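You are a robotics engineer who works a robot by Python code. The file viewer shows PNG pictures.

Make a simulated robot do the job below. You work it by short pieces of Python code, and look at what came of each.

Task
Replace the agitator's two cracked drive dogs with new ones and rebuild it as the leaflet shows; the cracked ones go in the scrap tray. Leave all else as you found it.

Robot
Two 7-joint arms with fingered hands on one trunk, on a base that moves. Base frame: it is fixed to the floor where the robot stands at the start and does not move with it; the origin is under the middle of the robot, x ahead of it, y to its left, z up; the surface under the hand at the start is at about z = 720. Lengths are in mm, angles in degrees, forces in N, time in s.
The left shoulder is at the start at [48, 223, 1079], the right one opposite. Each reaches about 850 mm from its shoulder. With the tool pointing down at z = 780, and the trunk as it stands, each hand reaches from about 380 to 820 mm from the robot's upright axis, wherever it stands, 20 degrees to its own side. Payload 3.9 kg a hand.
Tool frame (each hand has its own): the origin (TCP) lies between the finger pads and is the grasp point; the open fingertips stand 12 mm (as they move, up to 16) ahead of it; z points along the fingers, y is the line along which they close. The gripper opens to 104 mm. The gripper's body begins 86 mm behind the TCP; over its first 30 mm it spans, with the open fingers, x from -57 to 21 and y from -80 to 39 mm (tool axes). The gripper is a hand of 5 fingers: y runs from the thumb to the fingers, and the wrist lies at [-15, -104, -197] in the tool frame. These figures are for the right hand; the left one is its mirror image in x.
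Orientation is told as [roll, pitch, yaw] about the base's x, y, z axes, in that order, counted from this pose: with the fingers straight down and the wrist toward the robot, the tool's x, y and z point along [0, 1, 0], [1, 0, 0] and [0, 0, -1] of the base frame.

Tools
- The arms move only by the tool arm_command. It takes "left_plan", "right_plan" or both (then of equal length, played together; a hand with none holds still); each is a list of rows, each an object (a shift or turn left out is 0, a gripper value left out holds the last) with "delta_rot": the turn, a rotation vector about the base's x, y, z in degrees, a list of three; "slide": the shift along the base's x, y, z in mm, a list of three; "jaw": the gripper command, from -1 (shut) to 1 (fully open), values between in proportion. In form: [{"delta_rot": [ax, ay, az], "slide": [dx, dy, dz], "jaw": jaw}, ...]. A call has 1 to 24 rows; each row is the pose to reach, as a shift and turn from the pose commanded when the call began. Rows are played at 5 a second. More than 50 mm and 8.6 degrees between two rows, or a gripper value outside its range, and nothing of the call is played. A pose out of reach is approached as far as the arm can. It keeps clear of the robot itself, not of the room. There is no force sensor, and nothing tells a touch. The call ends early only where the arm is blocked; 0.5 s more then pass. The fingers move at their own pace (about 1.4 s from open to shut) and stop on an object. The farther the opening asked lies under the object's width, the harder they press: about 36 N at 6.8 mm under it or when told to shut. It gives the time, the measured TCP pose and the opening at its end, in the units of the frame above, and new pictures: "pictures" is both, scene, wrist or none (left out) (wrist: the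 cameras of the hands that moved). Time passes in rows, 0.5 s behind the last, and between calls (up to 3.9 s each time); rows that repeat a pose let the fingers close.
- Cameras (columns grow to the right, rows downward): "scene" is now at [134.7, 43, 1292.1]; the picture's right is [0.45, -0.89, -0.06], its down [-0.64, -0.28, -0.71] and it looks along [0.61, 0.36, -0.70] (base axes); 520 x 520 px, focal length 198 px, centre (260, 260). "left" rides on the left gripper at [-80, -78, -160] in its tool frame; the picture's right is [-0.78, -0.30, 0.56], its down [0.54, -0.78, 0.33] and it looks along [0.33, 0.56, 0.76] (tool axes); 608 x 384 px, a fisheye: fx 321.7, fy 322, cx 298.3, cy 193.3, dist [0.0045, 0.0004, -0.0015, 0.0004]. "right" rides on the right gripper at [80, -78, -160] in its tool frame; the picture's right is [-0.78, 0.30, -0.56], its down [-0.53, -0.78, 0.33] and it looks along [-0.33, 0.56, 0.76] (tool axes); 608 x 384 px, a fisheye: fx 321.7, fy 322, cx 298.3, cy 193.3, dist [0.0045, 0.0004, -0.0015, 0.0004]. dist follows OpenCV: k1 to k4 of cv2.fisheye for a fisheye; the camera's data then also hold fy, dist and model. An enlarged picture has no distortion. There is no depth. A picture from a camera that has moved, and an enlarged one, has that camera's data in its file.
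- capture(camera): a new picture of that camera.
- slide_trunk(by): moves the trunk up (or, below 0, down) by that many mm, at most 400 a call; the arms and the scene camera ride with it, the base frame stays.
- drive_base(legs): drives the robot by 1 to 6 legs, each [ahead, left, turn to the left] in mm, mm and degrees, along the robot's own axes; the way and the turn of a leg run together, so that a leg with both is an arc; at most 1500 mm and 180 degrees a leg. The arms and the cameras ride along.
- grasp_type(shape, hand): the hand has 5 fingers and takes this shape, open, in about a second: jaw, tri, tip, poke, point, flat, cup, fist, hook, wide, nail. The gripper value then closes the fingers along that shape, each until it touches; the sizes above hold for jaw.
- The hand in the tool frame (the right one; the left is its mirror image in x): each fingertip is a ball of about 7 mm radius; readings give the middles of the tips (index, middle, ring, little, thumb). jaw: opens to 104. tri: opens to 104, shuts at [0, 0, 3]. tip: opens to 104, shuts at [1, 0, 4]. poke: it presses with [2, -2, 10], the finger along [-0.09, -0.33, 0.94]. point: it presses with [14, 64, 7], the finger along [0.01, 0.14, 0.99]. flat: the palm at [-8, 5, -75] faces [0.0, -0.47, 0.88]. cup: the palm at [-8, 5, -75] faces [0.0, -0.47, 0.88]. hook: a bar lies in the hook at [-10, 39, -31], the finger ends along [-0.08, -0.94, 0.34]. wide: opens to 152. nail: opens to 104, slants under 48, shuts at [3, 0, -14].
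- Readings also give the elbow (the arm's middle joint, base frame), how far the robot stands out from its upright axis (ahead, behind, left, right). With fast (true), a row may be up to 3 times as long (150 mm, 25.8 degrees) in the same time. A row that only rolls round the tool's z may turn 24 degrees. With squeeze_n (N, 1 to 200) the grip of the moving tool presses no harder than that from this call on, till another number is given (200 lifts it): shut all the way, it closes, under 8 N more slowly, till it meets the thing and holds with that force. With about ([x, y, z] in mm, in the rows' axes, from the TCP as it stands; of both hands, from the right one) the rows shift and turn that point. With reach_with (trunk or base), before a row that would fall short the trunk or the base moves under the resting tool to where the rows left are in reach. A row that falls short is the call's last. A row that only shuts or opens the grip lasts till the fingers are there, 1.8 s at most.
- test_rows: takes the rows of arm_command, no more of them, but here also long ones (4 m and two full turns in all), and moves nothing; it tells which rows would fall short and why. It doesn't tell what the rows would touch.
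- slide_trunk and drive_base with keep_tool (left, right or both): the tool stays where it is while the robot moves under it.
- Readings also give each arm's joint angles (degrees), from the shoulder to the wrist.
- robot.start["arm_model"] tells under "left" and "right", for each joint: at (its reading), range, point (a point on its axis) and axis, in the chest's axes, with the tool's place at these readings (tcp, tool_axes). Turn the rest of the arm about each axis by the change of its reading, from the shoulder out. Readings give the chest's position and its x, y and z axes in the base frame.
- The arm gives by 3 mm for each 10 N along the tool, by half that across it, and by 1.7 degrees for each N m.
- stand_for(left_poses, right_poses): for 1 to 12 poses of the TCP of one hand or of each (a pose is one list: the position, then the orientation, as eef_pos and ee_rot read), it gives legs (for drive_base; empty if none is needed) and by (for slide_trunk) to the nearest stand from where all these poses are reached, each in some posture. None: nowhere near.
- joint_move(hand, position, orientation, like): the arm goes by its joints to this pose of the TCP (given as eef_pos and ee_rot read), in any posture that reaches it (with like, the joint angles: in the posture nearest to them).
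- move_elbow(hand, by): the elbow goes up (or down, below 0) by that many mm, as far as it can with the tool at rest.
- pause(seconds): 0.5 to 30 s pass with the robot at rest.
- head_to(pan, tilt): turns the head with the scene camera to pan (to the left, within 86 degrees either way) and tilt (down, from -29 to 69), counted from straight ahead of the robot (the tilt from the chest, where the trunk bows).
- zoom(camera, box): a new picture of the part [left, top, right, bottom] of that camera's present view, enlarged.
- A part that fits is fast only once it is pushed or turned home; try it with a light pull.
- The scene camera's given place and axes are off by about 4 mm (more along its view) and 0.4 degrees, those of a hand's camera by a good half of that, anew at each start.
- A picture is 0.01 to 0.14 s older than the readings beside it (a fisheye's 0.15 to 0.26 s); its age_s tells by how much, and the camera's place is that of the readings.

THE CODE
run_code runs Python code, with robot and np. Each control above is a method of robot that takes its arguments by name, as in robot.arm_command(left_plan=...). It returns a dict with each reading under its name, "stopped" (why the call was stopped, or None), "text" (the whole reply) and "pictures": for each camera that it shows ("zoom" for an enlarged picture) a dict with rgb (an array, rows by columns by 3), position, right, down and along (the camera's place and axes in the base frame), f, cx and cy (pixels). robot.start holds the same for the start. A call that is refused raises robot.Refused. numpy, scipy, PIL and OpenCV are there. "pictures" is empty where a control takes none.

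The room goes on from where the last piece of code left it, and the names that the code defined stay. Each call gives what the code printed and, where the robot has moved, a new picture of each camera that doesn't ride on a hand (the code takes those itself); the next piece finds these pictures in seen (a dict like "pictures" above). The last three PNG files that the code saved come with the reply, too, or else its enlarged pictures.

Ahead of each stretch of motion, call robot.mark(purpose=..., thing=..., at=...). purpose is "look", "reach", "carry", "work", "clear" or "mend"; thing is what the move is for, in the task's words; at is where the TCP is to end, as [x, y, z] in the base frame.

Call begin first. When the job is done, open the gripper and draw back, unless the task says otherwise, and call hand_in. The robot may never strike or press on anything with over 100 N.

Request:
begin()

```text
The code runs in /workdir/runs/start0.
clock: 0.0
left_eef_pos: [328.0, 443.6, 1280.2]
left_ee_rot: [-0.1, 0.0, 0.0]
left_gripper_width: 103.7
left_shape: jaw
left_fingertips: [[-5.9, 58.5, 2.9], [10.5, 59.3, 4.0], [28.3, 60.2, 0.5], [43.2, 57.3, -18.1], [0.3, -60.4, 1.8]]
left_joint angles: [23.9, 123.7, 27.9, 84.0, 120.8, -96.1, 9.8]
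left_elbow: [11.4, 489.3, 1264.8]
right_eef_pos: [427.8, 86.1, 1211.2]
right_ee_rot: [-0.1, 0.1, -0.1]
right_gripper_width: 103.4
right_shape: jaw
right_fingertips: [[5.9, 58.1, 2.8], [-10.8, 59.8, 3.7], [-28.5, 59.3, -0.5], [-43.1, 57.0, -18.3], [-0.4, -58.6, 2.6]]
right_joint angles: [138.4, 1.3, -76.8, 76.3, -89.3, 103.8, -104.4]
right_elbow: [290.9, -210.9, 1299.3]
trunk travel left (down, up): [-200.0, 191.0]
robot x, y, heading: [-1.5, -1.5, -0.2]
stands out: [504.0, 415.0, 566.0, 279.0]
chest position: [9.2, 2.5, 1082.9]
chest axes: [[0.9913, -0.0003, -0.1316], [0.0, 1.0, -0.0023], [0.1316, 0.0023, 0.9913]]
head pan, tilt: [27.3, 37.8]
at 0 s; pictures: scene
```

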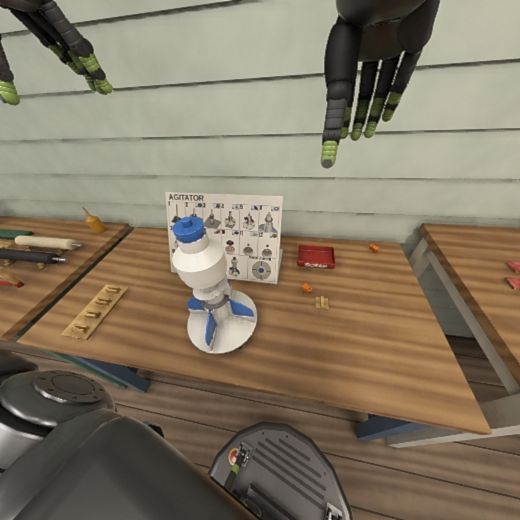

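```python
import json
print({k:v for k,v in robot.start.items() if k not in ('pictures','text')})
from PIL import Image
def save(p,name):
    Image.fromarray(p['rgb']).save(name)
r=robot.zoom(camera='scene',box=[160,180,290,310])
print(r['text'])
p=r['pictures']['zoom'];print({k:v for k,v in p.items() if k!='rgb'},p['rgb'].shape)
save(p,'a.png')
r=robot.zoom(camera='scene',box=[280,220,400,340]); save(r['pictures']['zoom'],'b.png')
r=robot.zoom(camera='scene',box=[145,205,305,365]); save(r['pictures']['zoom'],'c.png')
```

```text
{'stopped': None, 'clock': 0.0, 'left_eef_pos': [328.0, 443.6, 1280.2], 'left_ee_rot': [-0.1, 0.0, 0.0], 'left_gripper_width': 103.7, 'left_shape': 'jaw', 'left_fingertips': [[-5.9, 58.5, 2.9], [10.5, 59.3, 4.0], [28.3, 60.2, 0.5], [43.2, 57.3, -18.1], [0.3, -60.4, 1.8]], 'left_joint angles': [23.9, 123.7, 27.9, 84.0, 120.8, -96.1, 9.8], 'left_elbow': [11.4, 489.3, 1264.8], 'right_eef_pos': [427.8, 86.1, 1211.2], 'right_ee_rot': [-0.1, 0.1, -0.1], 'right_gripper_width': 103.4, 'right_shape': 'jaw', 'right_fingertips': [[5.9, 58.1, 2.8], [-10.8, 59.8, 3.7], [-28.5, 59.3, -0.5], [-43.1, 57.0, -18.3], [-0.4, -58.6, 2.6]], 'right_joint angles': [138.4, 1.3, -76.8, 76.3, -89.3, 103.8, -104.4], 'right_elbow': [290.9, -210.9, 1299.3], 'trunk travel left (down, up)': [-200.0, 191.0], 'robot x, y, heading': [-1.5, -1.5, -0.2], 'stands out': [504.0, 415.0, 566.0, 279.0], 'chest position': [9.2, 2.5, 1082.9], 'chest axes': [[0.9913, -0.0003, -0.1316], [0.0, 1.0, -0.0023], [0.1316, 0.0023, 0.9913]], 'head pan, tilt': [27.3, 37.8], 'arm_model': {'left': {'at': [23.87, 123.66, 27.86, 84.02, 120.85, -96.08, 9.83], 'range': [[-66.0, 170.0], [-23.0, 147.0], [-147.0, 147.0], [2.0, 144.0], [-164.0, 164.0], [-115.0, 115.0], [-172.0, 172.0]], 'point': [[39.5, 151.1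, 0.9], [39.5, 220.6, 1.1], [17.4, 302.3, 51.1], [-21.1, 487.7, 182.0], [33.4, 488.0, 264.4], [161.7, 452.6, 421.1], [200.3, 452.7, 381.9]], 'axis': [[0.0003, -1.0, -0.0023], [0.9143, -0.0006, 0.405], [0.2247, -0.8311, -0.5086], [0.7252, 0.4913, -0.4824], [-0.6239, 0.1724, -0.7622], [-0.1218, -0.9849, -0.1231], [-0.7015, -0.0024, 0.7126]], 'slides': [False, False, False, False, False, False, False], 'tcp': [291.2, 438.2, 239.2], 'tool_axes': [[0.0, 1.0, 0.0034], [0.9913, -0.0005, 0.1314], [0.1314, 0.0033, -0.9913]]}, 'right': {'at': [138.4, 1.28, -76.79, 76.34, -89.28, 103.76, -104.37], 'range': [[-66.0, 170.0], [-23.0, 147.0], [-147.0, 147.0], [2.0, 144.0], [-164.0, 164.0], [-115.0, 115.0], [-172.0, 172.0]], 'point': [[39.6, -156.0, 0.2], [39.6, -225.5, 0.1], [104.8, -227.9, 73.6], [253.9, -213.9, 248.4], [267.9, -128.0, 295.2], [268.8, 65.2, 365.5], [307.4, 65.4, 326.3]], 'axis': [[0.0003, -1.0, -0.0023], [0.748, 0.0017, -0.6637], [0.6636, -0.0239, 0.7477], [-0.7315, -0.2301, 0.6418], [0.0044, 0.9397, 0.3419], [-0.691, 0.25, -0.6783], [0.7011, 0.003, -0.7131]], 'slides': [False, False, False, False, False, False, False], 'tcp': [398.1, 81.0, 183.7], 'tool_axes': [[-0.0008, 1.0, 0.0035], [0.9914, 0.0003, 0.1308], [0.1308, 0.0036, -0.9914]]}}}
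4.00 times; it has an f, cx and cy of its own
{'position': array([ 134.7,   43. , 1292.1]), 'right': array([ 0.4543, -0.889 , -0.0583]), 'down': array([-0.6445, -0.2828, -0.7104]), 'along': array([ 0.615 ,  0.3603, -0.7014]), 'f': 792.4, 'cx': 400.0, 'cy': 320.0, 'age_s': 0.05} (520, 520, 3)
at 0 s; pictures: a.png, b.png, c.png
```

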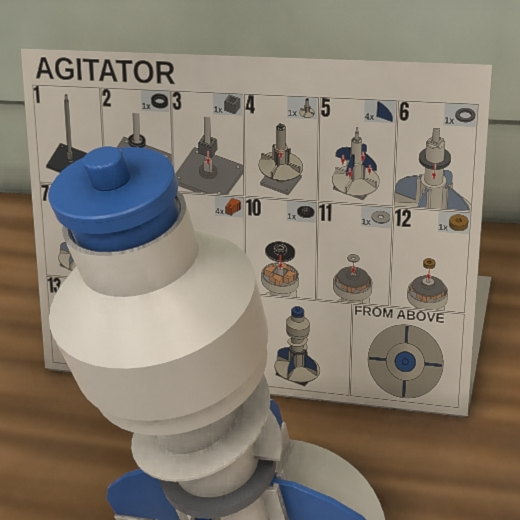

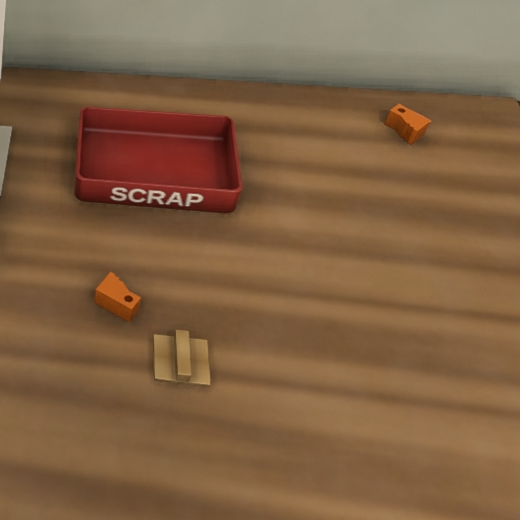

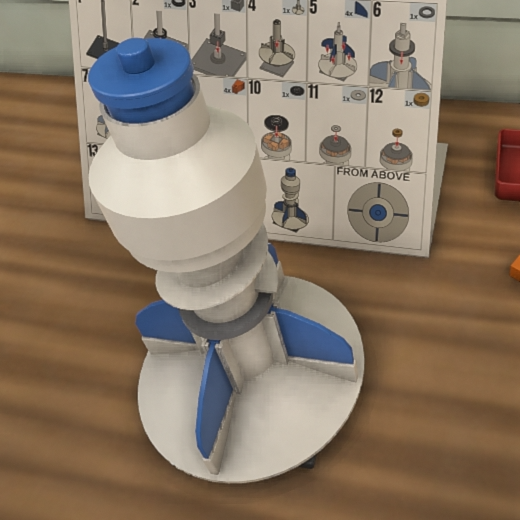

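```python
r=robot.zoom(camera='scene',box=[218,195,285,262]); save(r['pictures']['zoom'],'a.png')
for c,n in (('left','b.png'),('right','c.png')):
    r=robot.capture(camera=c); p=r['pictures'][c]; save(p,n); print({k:v for k,v in p.items() if k!='rgb'})
```

```text
{'position': array([ 251.2,  363. , 1438.6]), 'right': array([-0.297 , -0.7762, -0.5562]), 'down': array([-0.7769,  0.5352, -0.3318]), 'along': array([ 0.5552,  0.3336, -0.7619]), 'f': 321.7, 'cx': 298.3, 'cy': 193.3, 'fy': 322.0, 'dist': array([ 0.0045,  0.0004, -0.0015,  0.0004]), 'model': 'fisheye', 'age_s': 0.198}
{'position': array([ 351. ,  166.7, 1372.5]), 'right': array([ 0.2984, -0.7755,  0.5565]), 'down': array([-0.7762, -0.5365, -0.3313]), 'along': array([ 0.5553, -0.3331, -0.762 ]), 'f': 321.7, 'cx': 298.3, 'cy': 193.3, 'fy': 322.0, 'dist': array([ 0.0045,  0.0004, -0.0015,  0.0004]), 'model': 'fisheye', 'age_s': 0.187}
at 0 s; pictures: a.png, b.png, c.png
```

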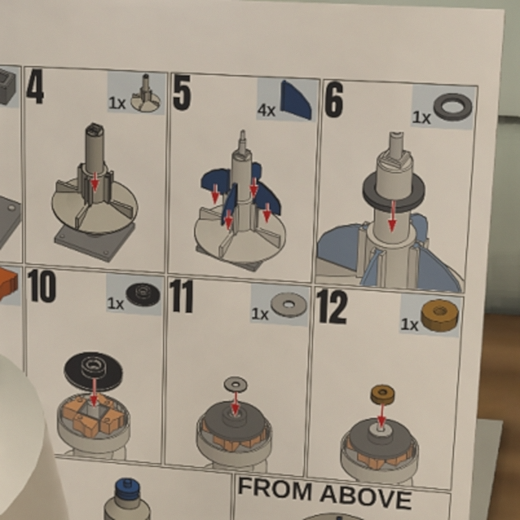

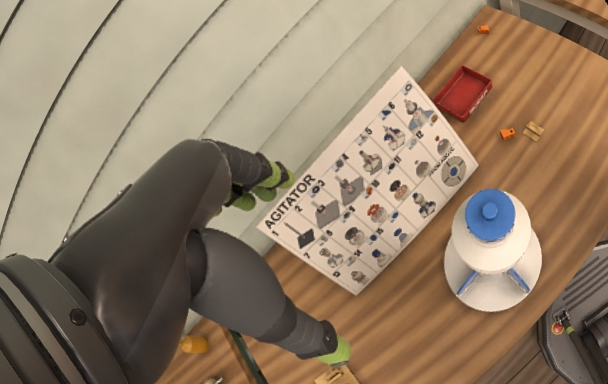

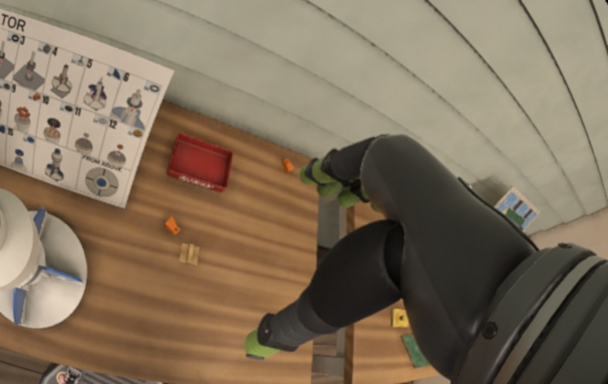

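```python
import cv2
def zoom(cam,box,name=None):
    r=robot.zoom(camera=cam,box=box); p=r['pictures']['zoom']
    if name: save(p,name)
    return p
p=zoom('left',[255,60,490,300],'a.png'); print(p['rgb'].shape,{k:v for k,v in p.items() if k!='rgb'})
p=zoom('left',[305,195,410,300]); 
Image.fromarray(p['rgb']).rotate(-48,resample=Image.BICUBIC,expand=True).save('b.png')
p=zoom('left',[345,160,450,265]); 
Image.fromarray(p['rgb']).rotate(-48,resample=Image.BICUBIC,expand=True).save('c.png')
```

```text
(608, 608, 3) {'position': array([ 251.2,  363. , 1438.6]), 'right': array([-0.297 , -0.7762, -0.5562]), 'down': array([-0.7769,  0.5352, -0.3318]), 'along': array([ 0.5552,  0.3336, -0.7619]), 'f': 677.4, 'cx': 106.7, 'cy': 341.5, 'age_s': 0.198}
at 0 s; pictures: a.png, b.png, c.png
```

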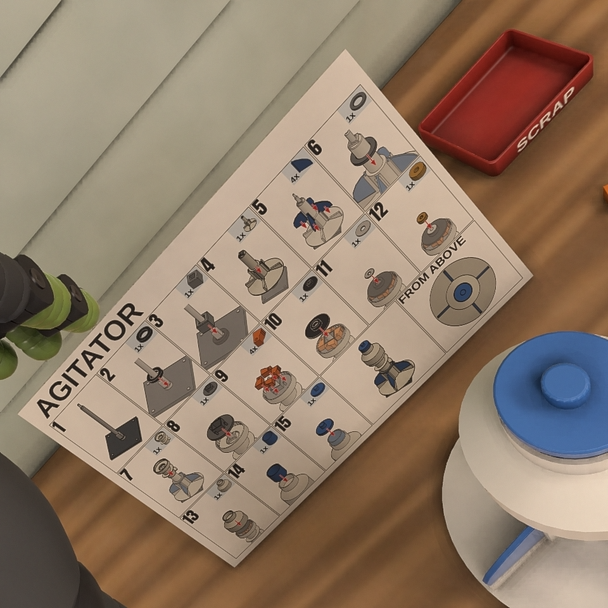

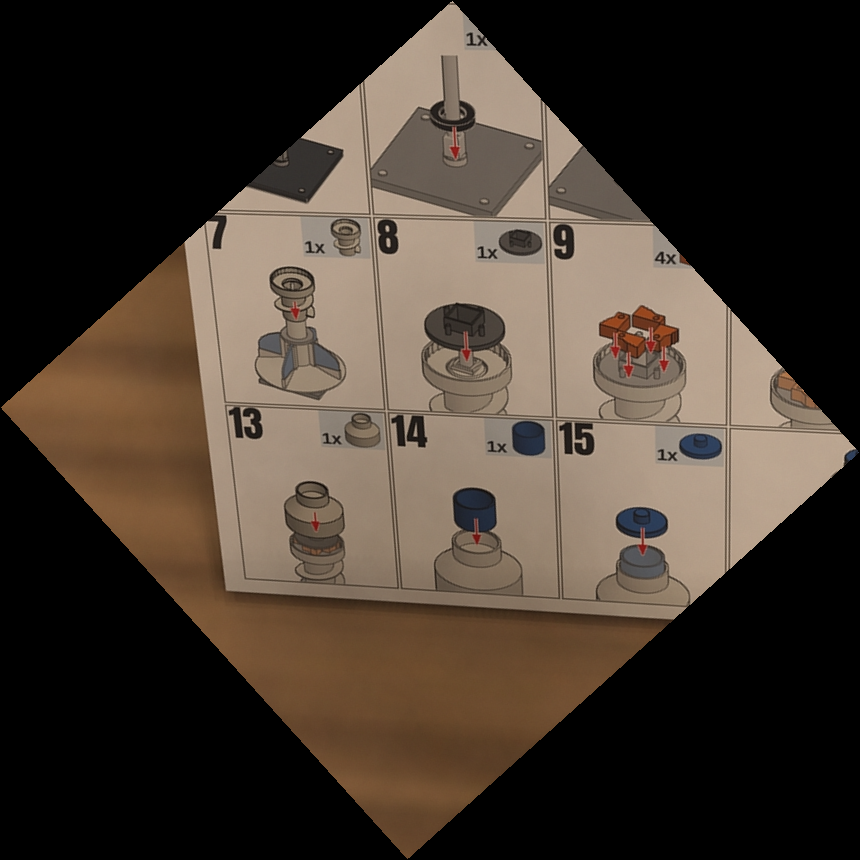

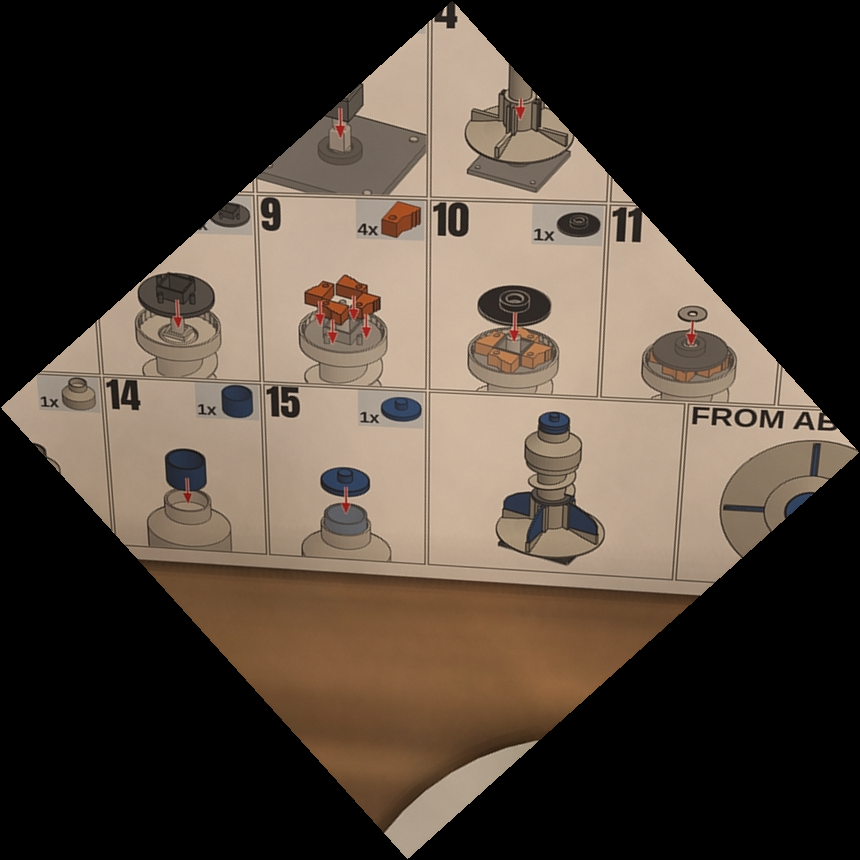

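```python
def zr(cam,cx,cy,h,name,rot=0,crop=True):
    p=zoom(cam,[cx-h,cy-h,cx+h,cy+h])
    im=Image.fromarray(p['rgb'])
    if rot: im=im.rotate(rot,resample=Image.BICUBIC,expand=False)
    im=im.resize((1000,1000),Image.LANCZOS)
    im.save(name); return p
p=zr('left',378,207,26,'a.png',-48)
p=zr('left',355,230,26,'b.png',-48)
p=zr('left',410,178,40,'c.png',-48)
```

```text
at 0 s; pictures: a.png, b.png, c.png
```

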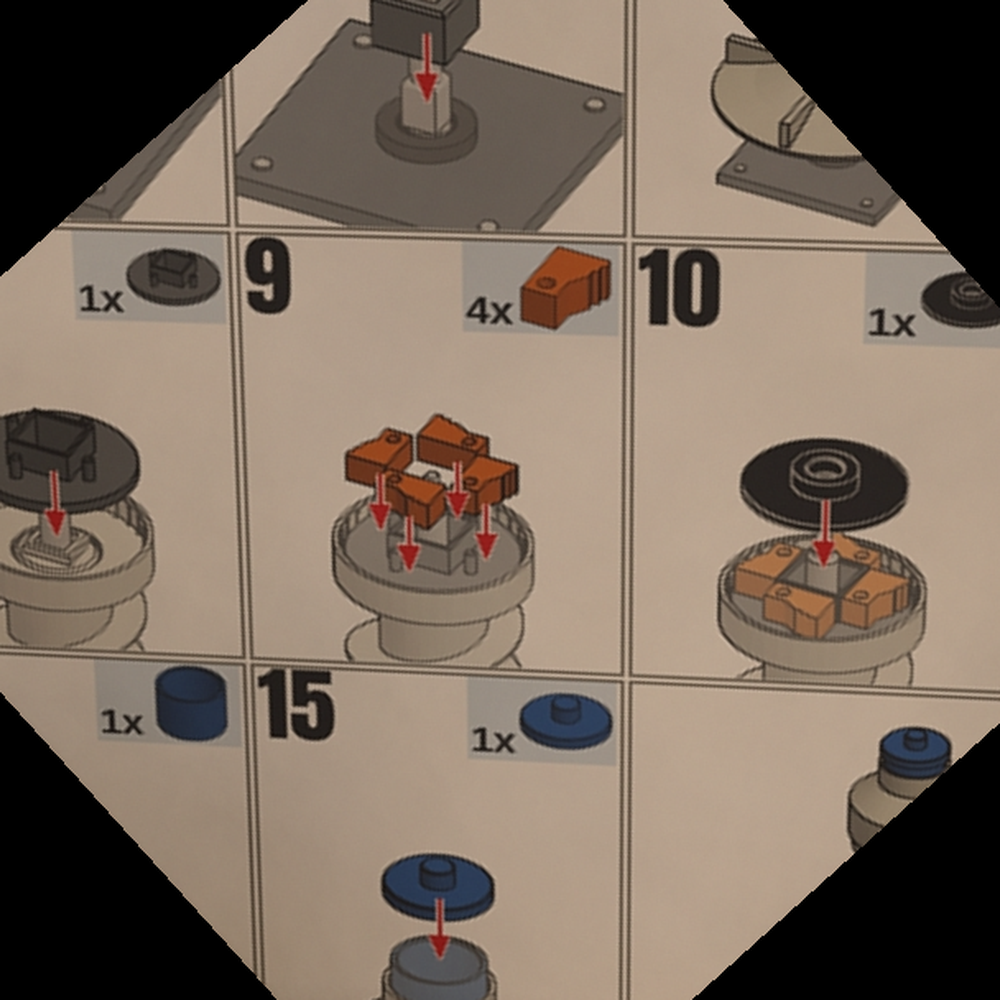

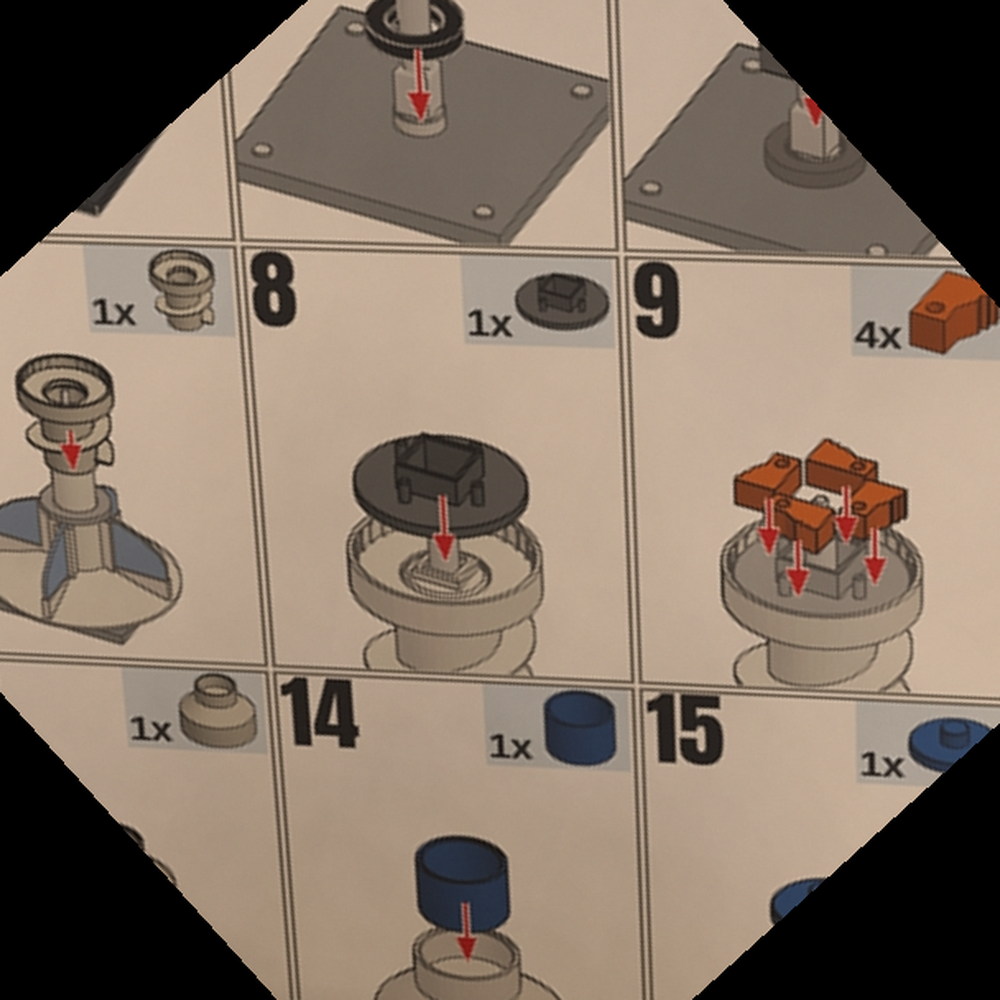

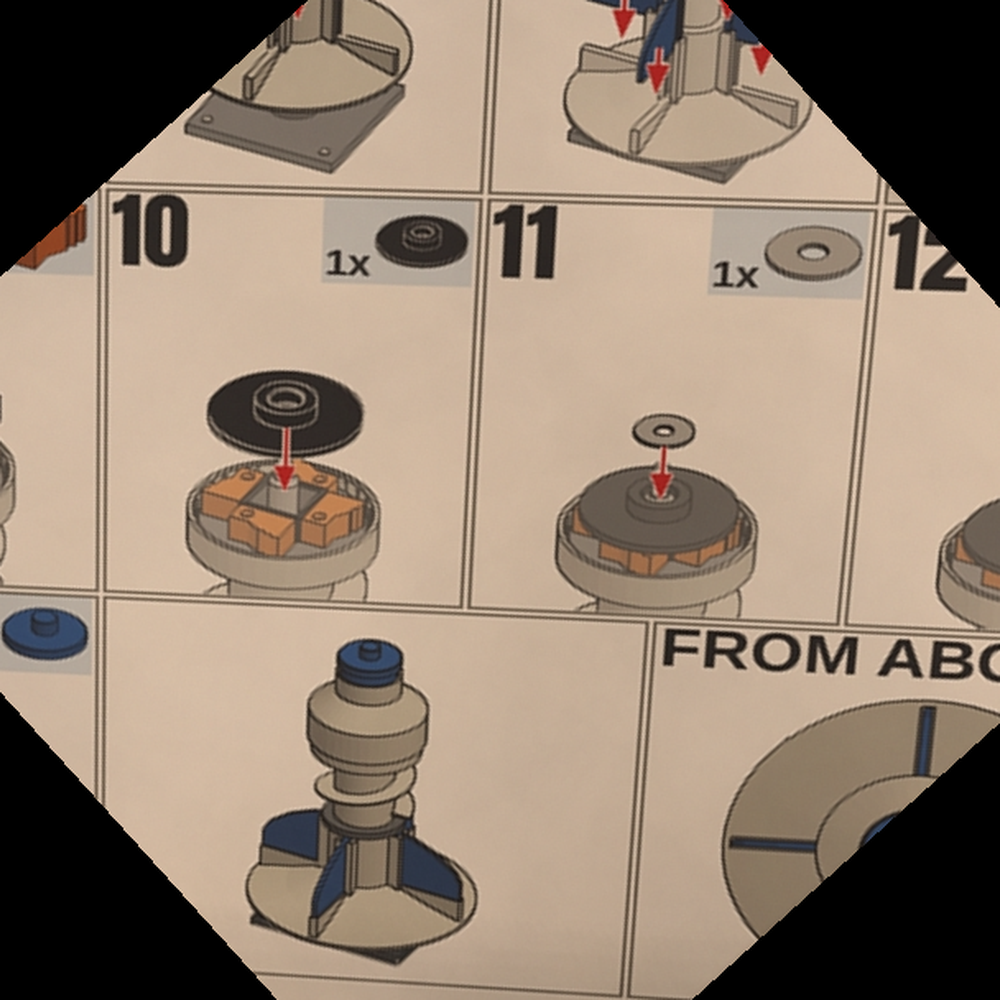

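```python
p=zr('scene',97,311,45,'a.png')
p=zr('scene',315,295,22,'b.png')
p=zr('scene',374,248,22,'c.png')
```

```text
at 0 s; pictures: a.png, b.png, c.png
```

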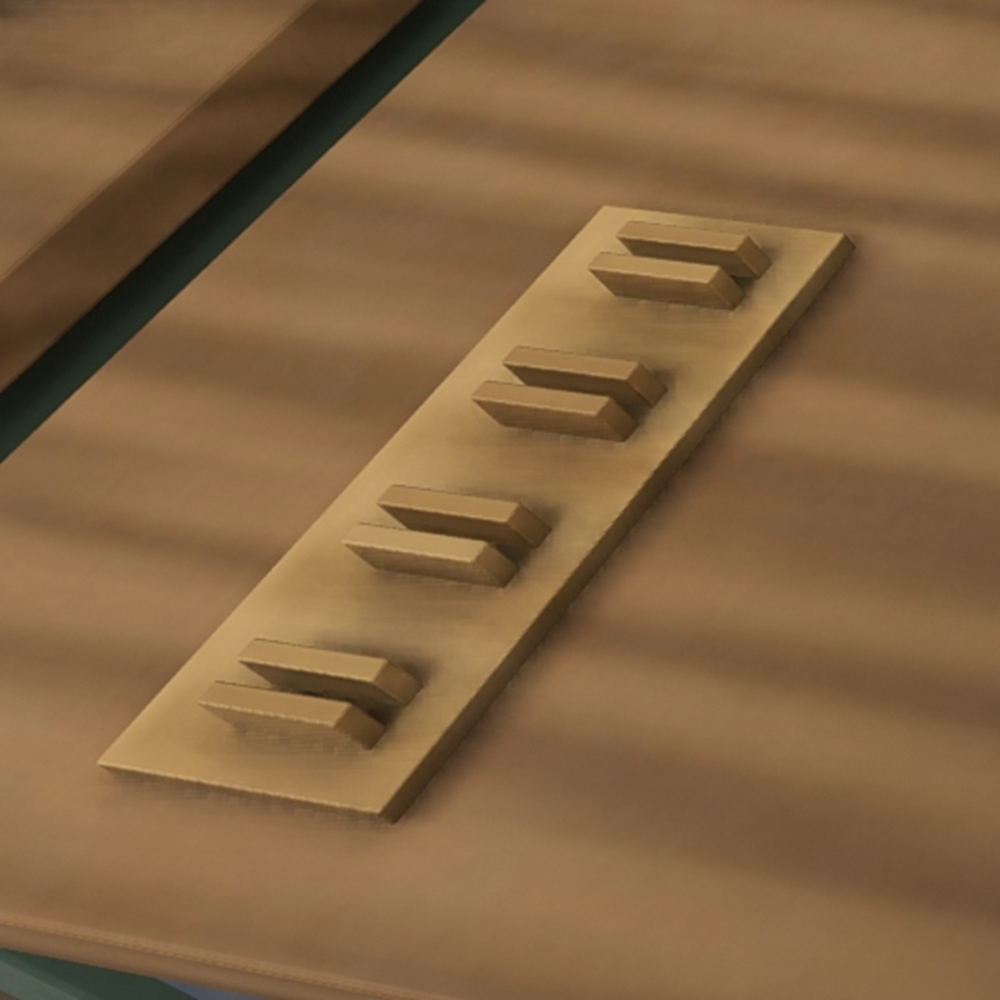

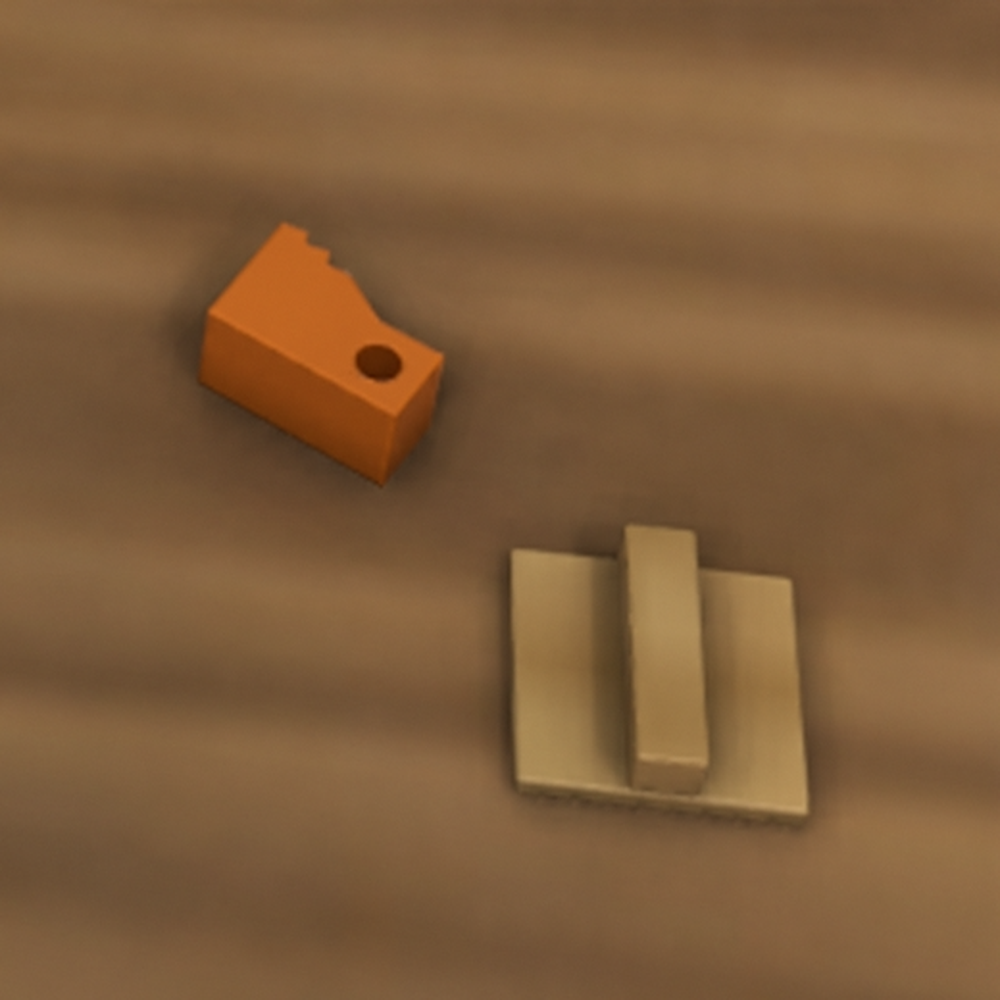

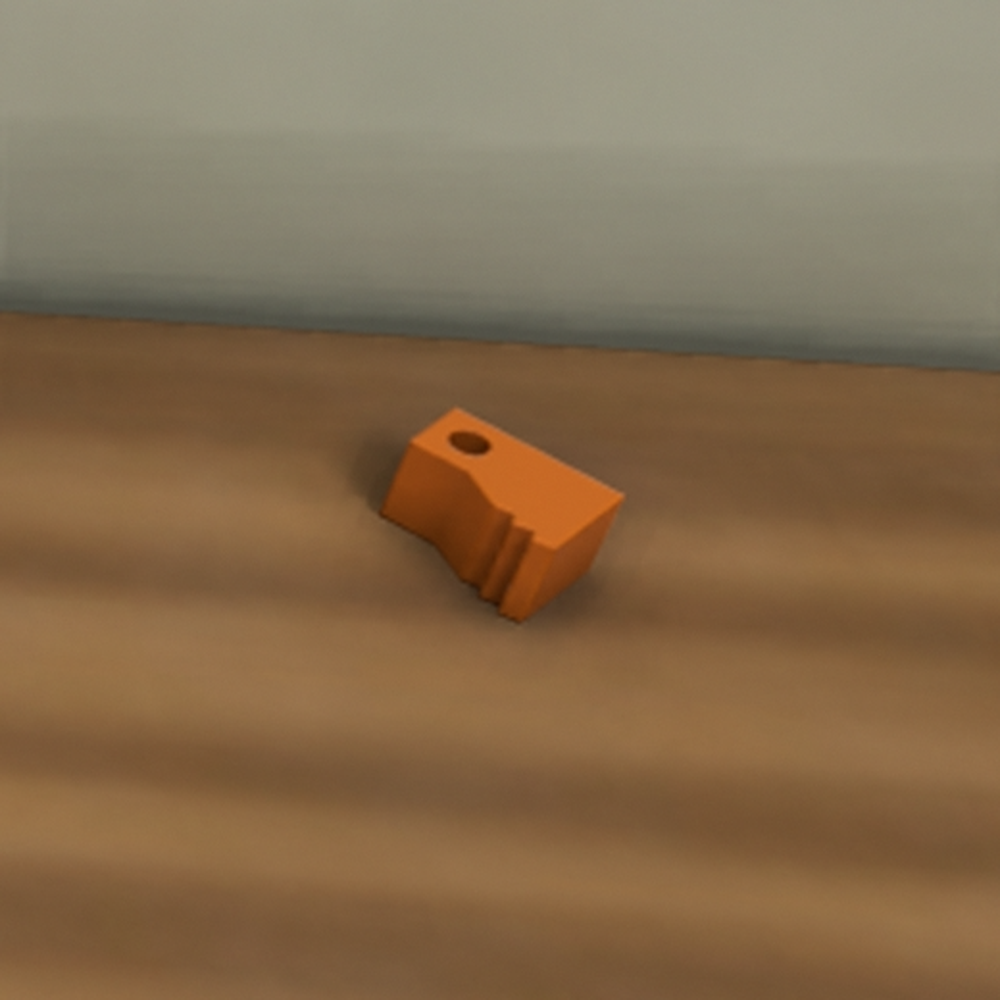

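```python
from scipy.spatial.transform import Rotation as Rot
from scipy.optimize import least_squares
from PIL import ImageDraw
np.set_printoptions(precision=2,suppress=True)
def ray(p,u,v):
    if p.get('model')=='fisheye':
        x=(u-p['cx'])/p['f'];y=(v-p['cy'])/p['fy'];rd=np.hypot(x,y);th=rd;k=p['dist']
        for _ in range(10): th=rd/(1+k[0]*th**2+k[1]*th**4+k[2]*th**6+k[3]*th**8)
        d=np.sin(th)*(x*p['right']+y*p['down'])/max(rd,1e-9)+np.cos(th)*p['along']
    else:
        d=(u-p['cx'])/p['f']*p['right']+(v-p['cy'])/p['f']*p['down']+p['along']
    return np.array(p['position'],float),d/np.linalg.norm(d)
def proj(p,X):
    X=np.atleast_2d(X)-p['position']
    x=X@p['right'];y=X@p['down'];z=X@p['along']
    if p.get('model')=='fisheye':
        r=np.hypot(x,y);th=np.arctan2(r,z);k=p['dist']
        rd=th*(1+k[0]*th**2+k[1]*th**4+k[2]*th**6+k[3]*th**8)
        return np.c_[p['cx']+p['f']*rd*x/r,p['cy']+p['fy']*rd*y/r]
    return np.c_[p['cx']+p['f']*x/z,p['cy']+p['f']*y/z]
def onz(p,u,v,z):
    o,d=ray(p,u,v);return o+d*(z-o[2])/d[2]
def tri(*rs):
    A=np.zeros((3,3));b=np.zeros(3)
    for o,d in rs:
        M=np.eye(3)-np.outer(d,d);A+=M;b+=M@o
    X=np.linalg.solve(A,b)
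    return X,[float(np.linalg.norm(np.cross(X-o,d))) for o,d in rs]
def big(p,name,s=None,marks=None,lines=None):
    im=Image.fromarray(p['rgb']); W=im.size[0]
    s=s or 1000/W
    im=im.resize((int(round(W*s)),int(round(im.size[1]*s))),Image.LANCZOS)
    d=ImageDraw.Draw(im)
    for X in (marks if marks is not None else []):
        u,v=(proj(p,X)[0])*s; d.ellipse([u-3,v-3,u+3,v+3],outline=(0,255,0))
    for L in (lines or []):
        uv=proj(p,L)*s; d.line([tuple(x) for x in uv],fill=(0,255,0),width=1)
    im.save(name)
def Z(cam,cx,cy,h):
    p=zoom(cam,[cx-h,cy-h,cx+h,cy+h])
    return p
def K(p,u,v):  # pixel in the 1000-px view -> ray
    s=p['rgb'].shape[1]/1000
    return ray(p,u*s,v*s)
def Kz(p,u,v,z):
    o,d=K(p,u,v);return o+d*(z-o[2])/d[2]
def circ(c,r,z,n=90):
    t=np.linspace(0,2*np.pi,n);return np.c_[c[0]+r*np.cos(t),c[1]+r*np.sin(t),np.full(n,z)]
S0=Z('scene',205,262,52);big(S0,'a.png')
L0=Z('left',492,240,62);big(L0,'b.png')
S1=Z('scene',218,300,62);big(S1,'c.png')
for p in (S0,L0): print({k:v for k,v in p.items() if k!='rgb'})
```

```text
{'position': array([ 134.7,   43. , 1292.1]), 'right': array([ 0.45, -0.89, -0.06]), 'down': array([-0.64, -0.28, -0.71]), 'along': array([ 0.61,  0.36, -0.7 ]), 'f': 990.5, 'cx': 535.0, 'cy': 250.0, 'age_s': 0.05}
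{'position': array([ 251.2,  363. , 1438.6]), 'right': array([-0.3 , -0.78, -0.56]), 'down': array([-0.78,  0.54, -0.33]), 'along': array([ 0.56,  0.33, -0.76]), 'f': 954.3, 'cx': -414.2, 'cy': 115.8, 'age_s': 0.198}
at 0 s; pictures: a.png, b.png, c.png
```

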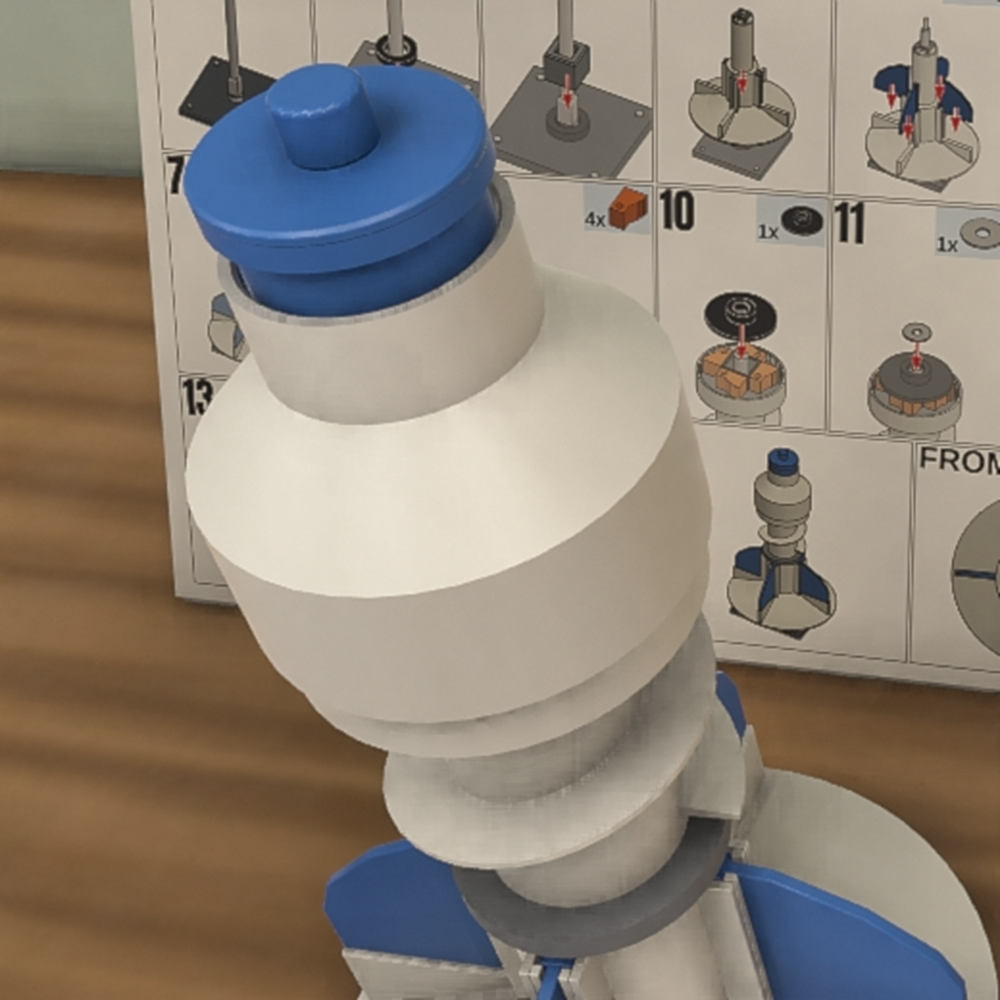

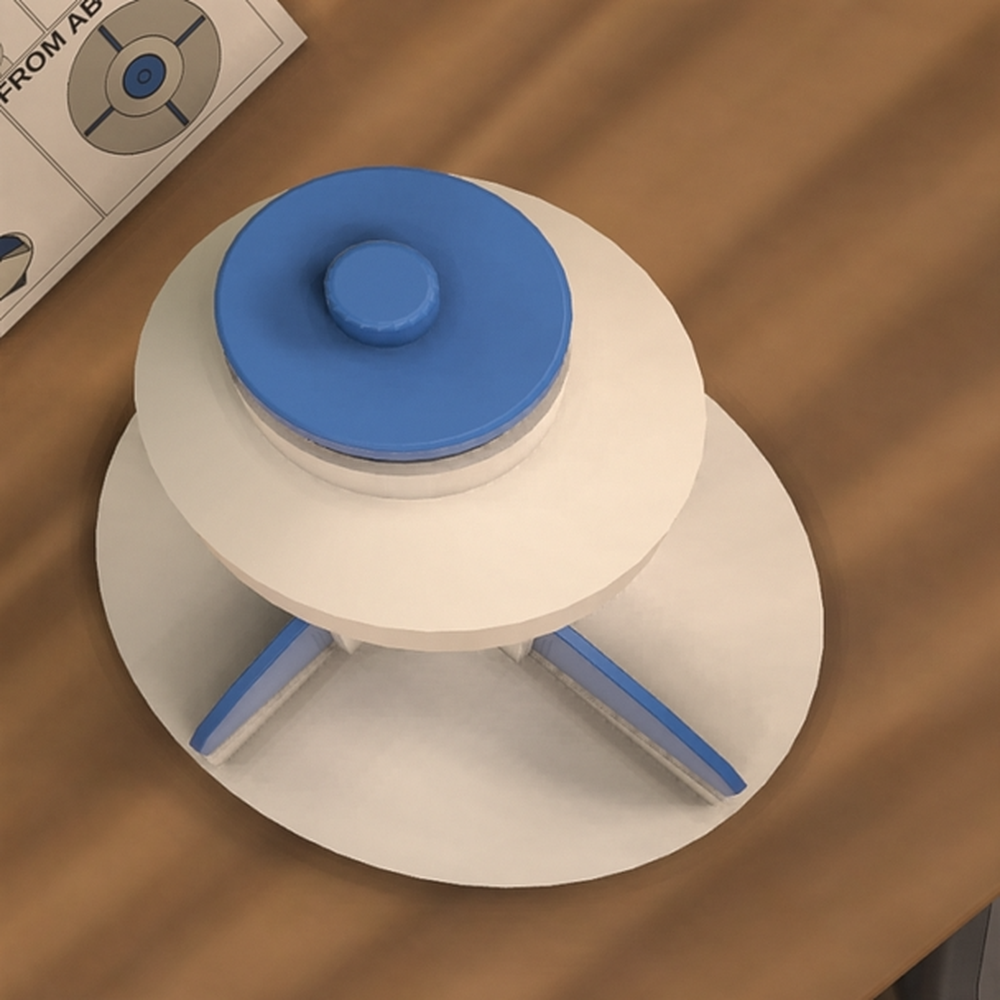

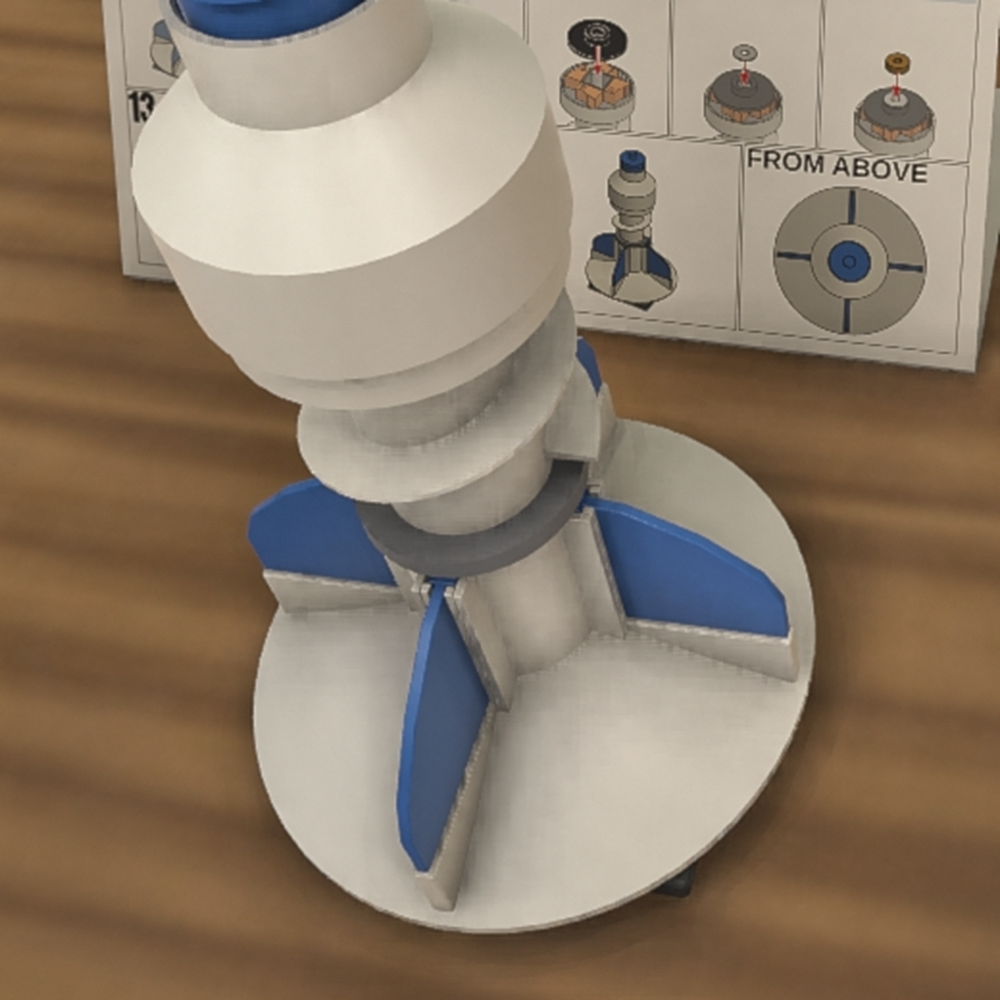

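```python
print(tri(K(S0,314,91),K(L0,382,286)))
def fitcirc(obs,x0):
    # obs: list of (p,[(u,v)..]) ; horizontal circle cx,cy,z,r
    def res(x):
        out=[]
        for p,pts in obs:
            for u,v in pts:
                X=Kz(p,u,v,x[2]);out.append(np.hypot(*(X[:2]-x[:2]))-x[3])
        return out
    s=least_squares(res,x0);return s.x,np.abs(s.fun).max()
print('lid top',fitcirc([(S0,[(184,178),(200,130),(240,95),(400,66),(460,82),(486,120),(470,165),(410,213),(300,243),(220,228)]),(L0,[(216,300),(250,222),(320,178),(390,167),(480,188),(545,242),(569,305),(540,385),(480,430),(400,447),(300,420),(240,368)])],[400,270,1050,30]))
print('cover shoulder',fitcirc([(S0,[(187,480),(210,540),(280,585),(370,597),(480,580),(600,515),(665,440),(681,380),(650,312),(590,278),(215,395)]),(L0,[(135,380),(160,290),(220,220),(540,200),(640,272),(695,365),(705,425),(680,510),(600,590),(440,632),(300,603),(200,530),(150,455)])],[400,270,1000,55]))
print('skirt',fitcirc([(S1,[(253,710),(290,830),(380,910),(480,929),(600,905),(720,830),(795,725),(815,630),(790,520),(720,450),(640,421)]),(L0,[(97,540),(130,680),(220,790),(350,862),(510,886),(680,845),(790,735),(823,615),(790,490),(720,405),(120,440)])],[400,270,750,100]))
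```

```text
(array([ 342.3 ,  315.58, 1098.47]), [1.1639426835216122, 1.1639426835214959])
lid top (array([ 342.32,  315.69, 1086.03,   28.8 ]), np.float64(3.0262626785522784))
cover shoulder (array([ 342.92,  315.73, 1014.26,   53.54]), np.float64(1.4506804831827225))
skirt (array([343.77, 316.03, 745.13, 106.49]), np.float64(2.4108813282747263))
at 0 s; pictures: none, as the robot has not moved
```

```python
sc=robot.capture(camera='scene')['pictures']['scene']
for n,(u,v) in dict(FL=(20,342),FR=(490,431),BR=(402,243),BL=(134,228),tray=(316,257),dog1=(307,288),dog2=(374,248),rest=(322,302),leafR=(277,284),leafL=(172,270),rack=(96,311),basefront=(270,424)).items():
    print(n,onz(sc,u,v,720))
Sd1=Z('scene',315,295,22);Sd2=Z('scene',374,248,22)
Ld1=Z('left',520,132,26);big(Ld1,'a.png')
Rd1=Z('right',181,240,26);big(Rd1,'b.png')
Rd2=Z('right',288,166,26);big(Rd2,'c.png')
```

```text
FL [  9.64 859.72 720.  ]
FR [ 377.28 -336.1   720.  ]
BR [ 969.88 -168.89  720.  ]
BL [ 582.49 1054.26  720.  ]
tray [744.07 134.65 720.  ]
dog1 [577.77 119.74 720.  ]
dog2 [891.65 -67.93 720.  ]
rest [542.64  57.53 720.  ]
leafR [550.46 223.3  720.  ]
leafL [440.84 638.88 720.  ]
rack [184.64 743.37 720.  ]
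basefront [180.9   78.99 720.  ]
at 0 s; pictures: a.png, b.png, c.png
```

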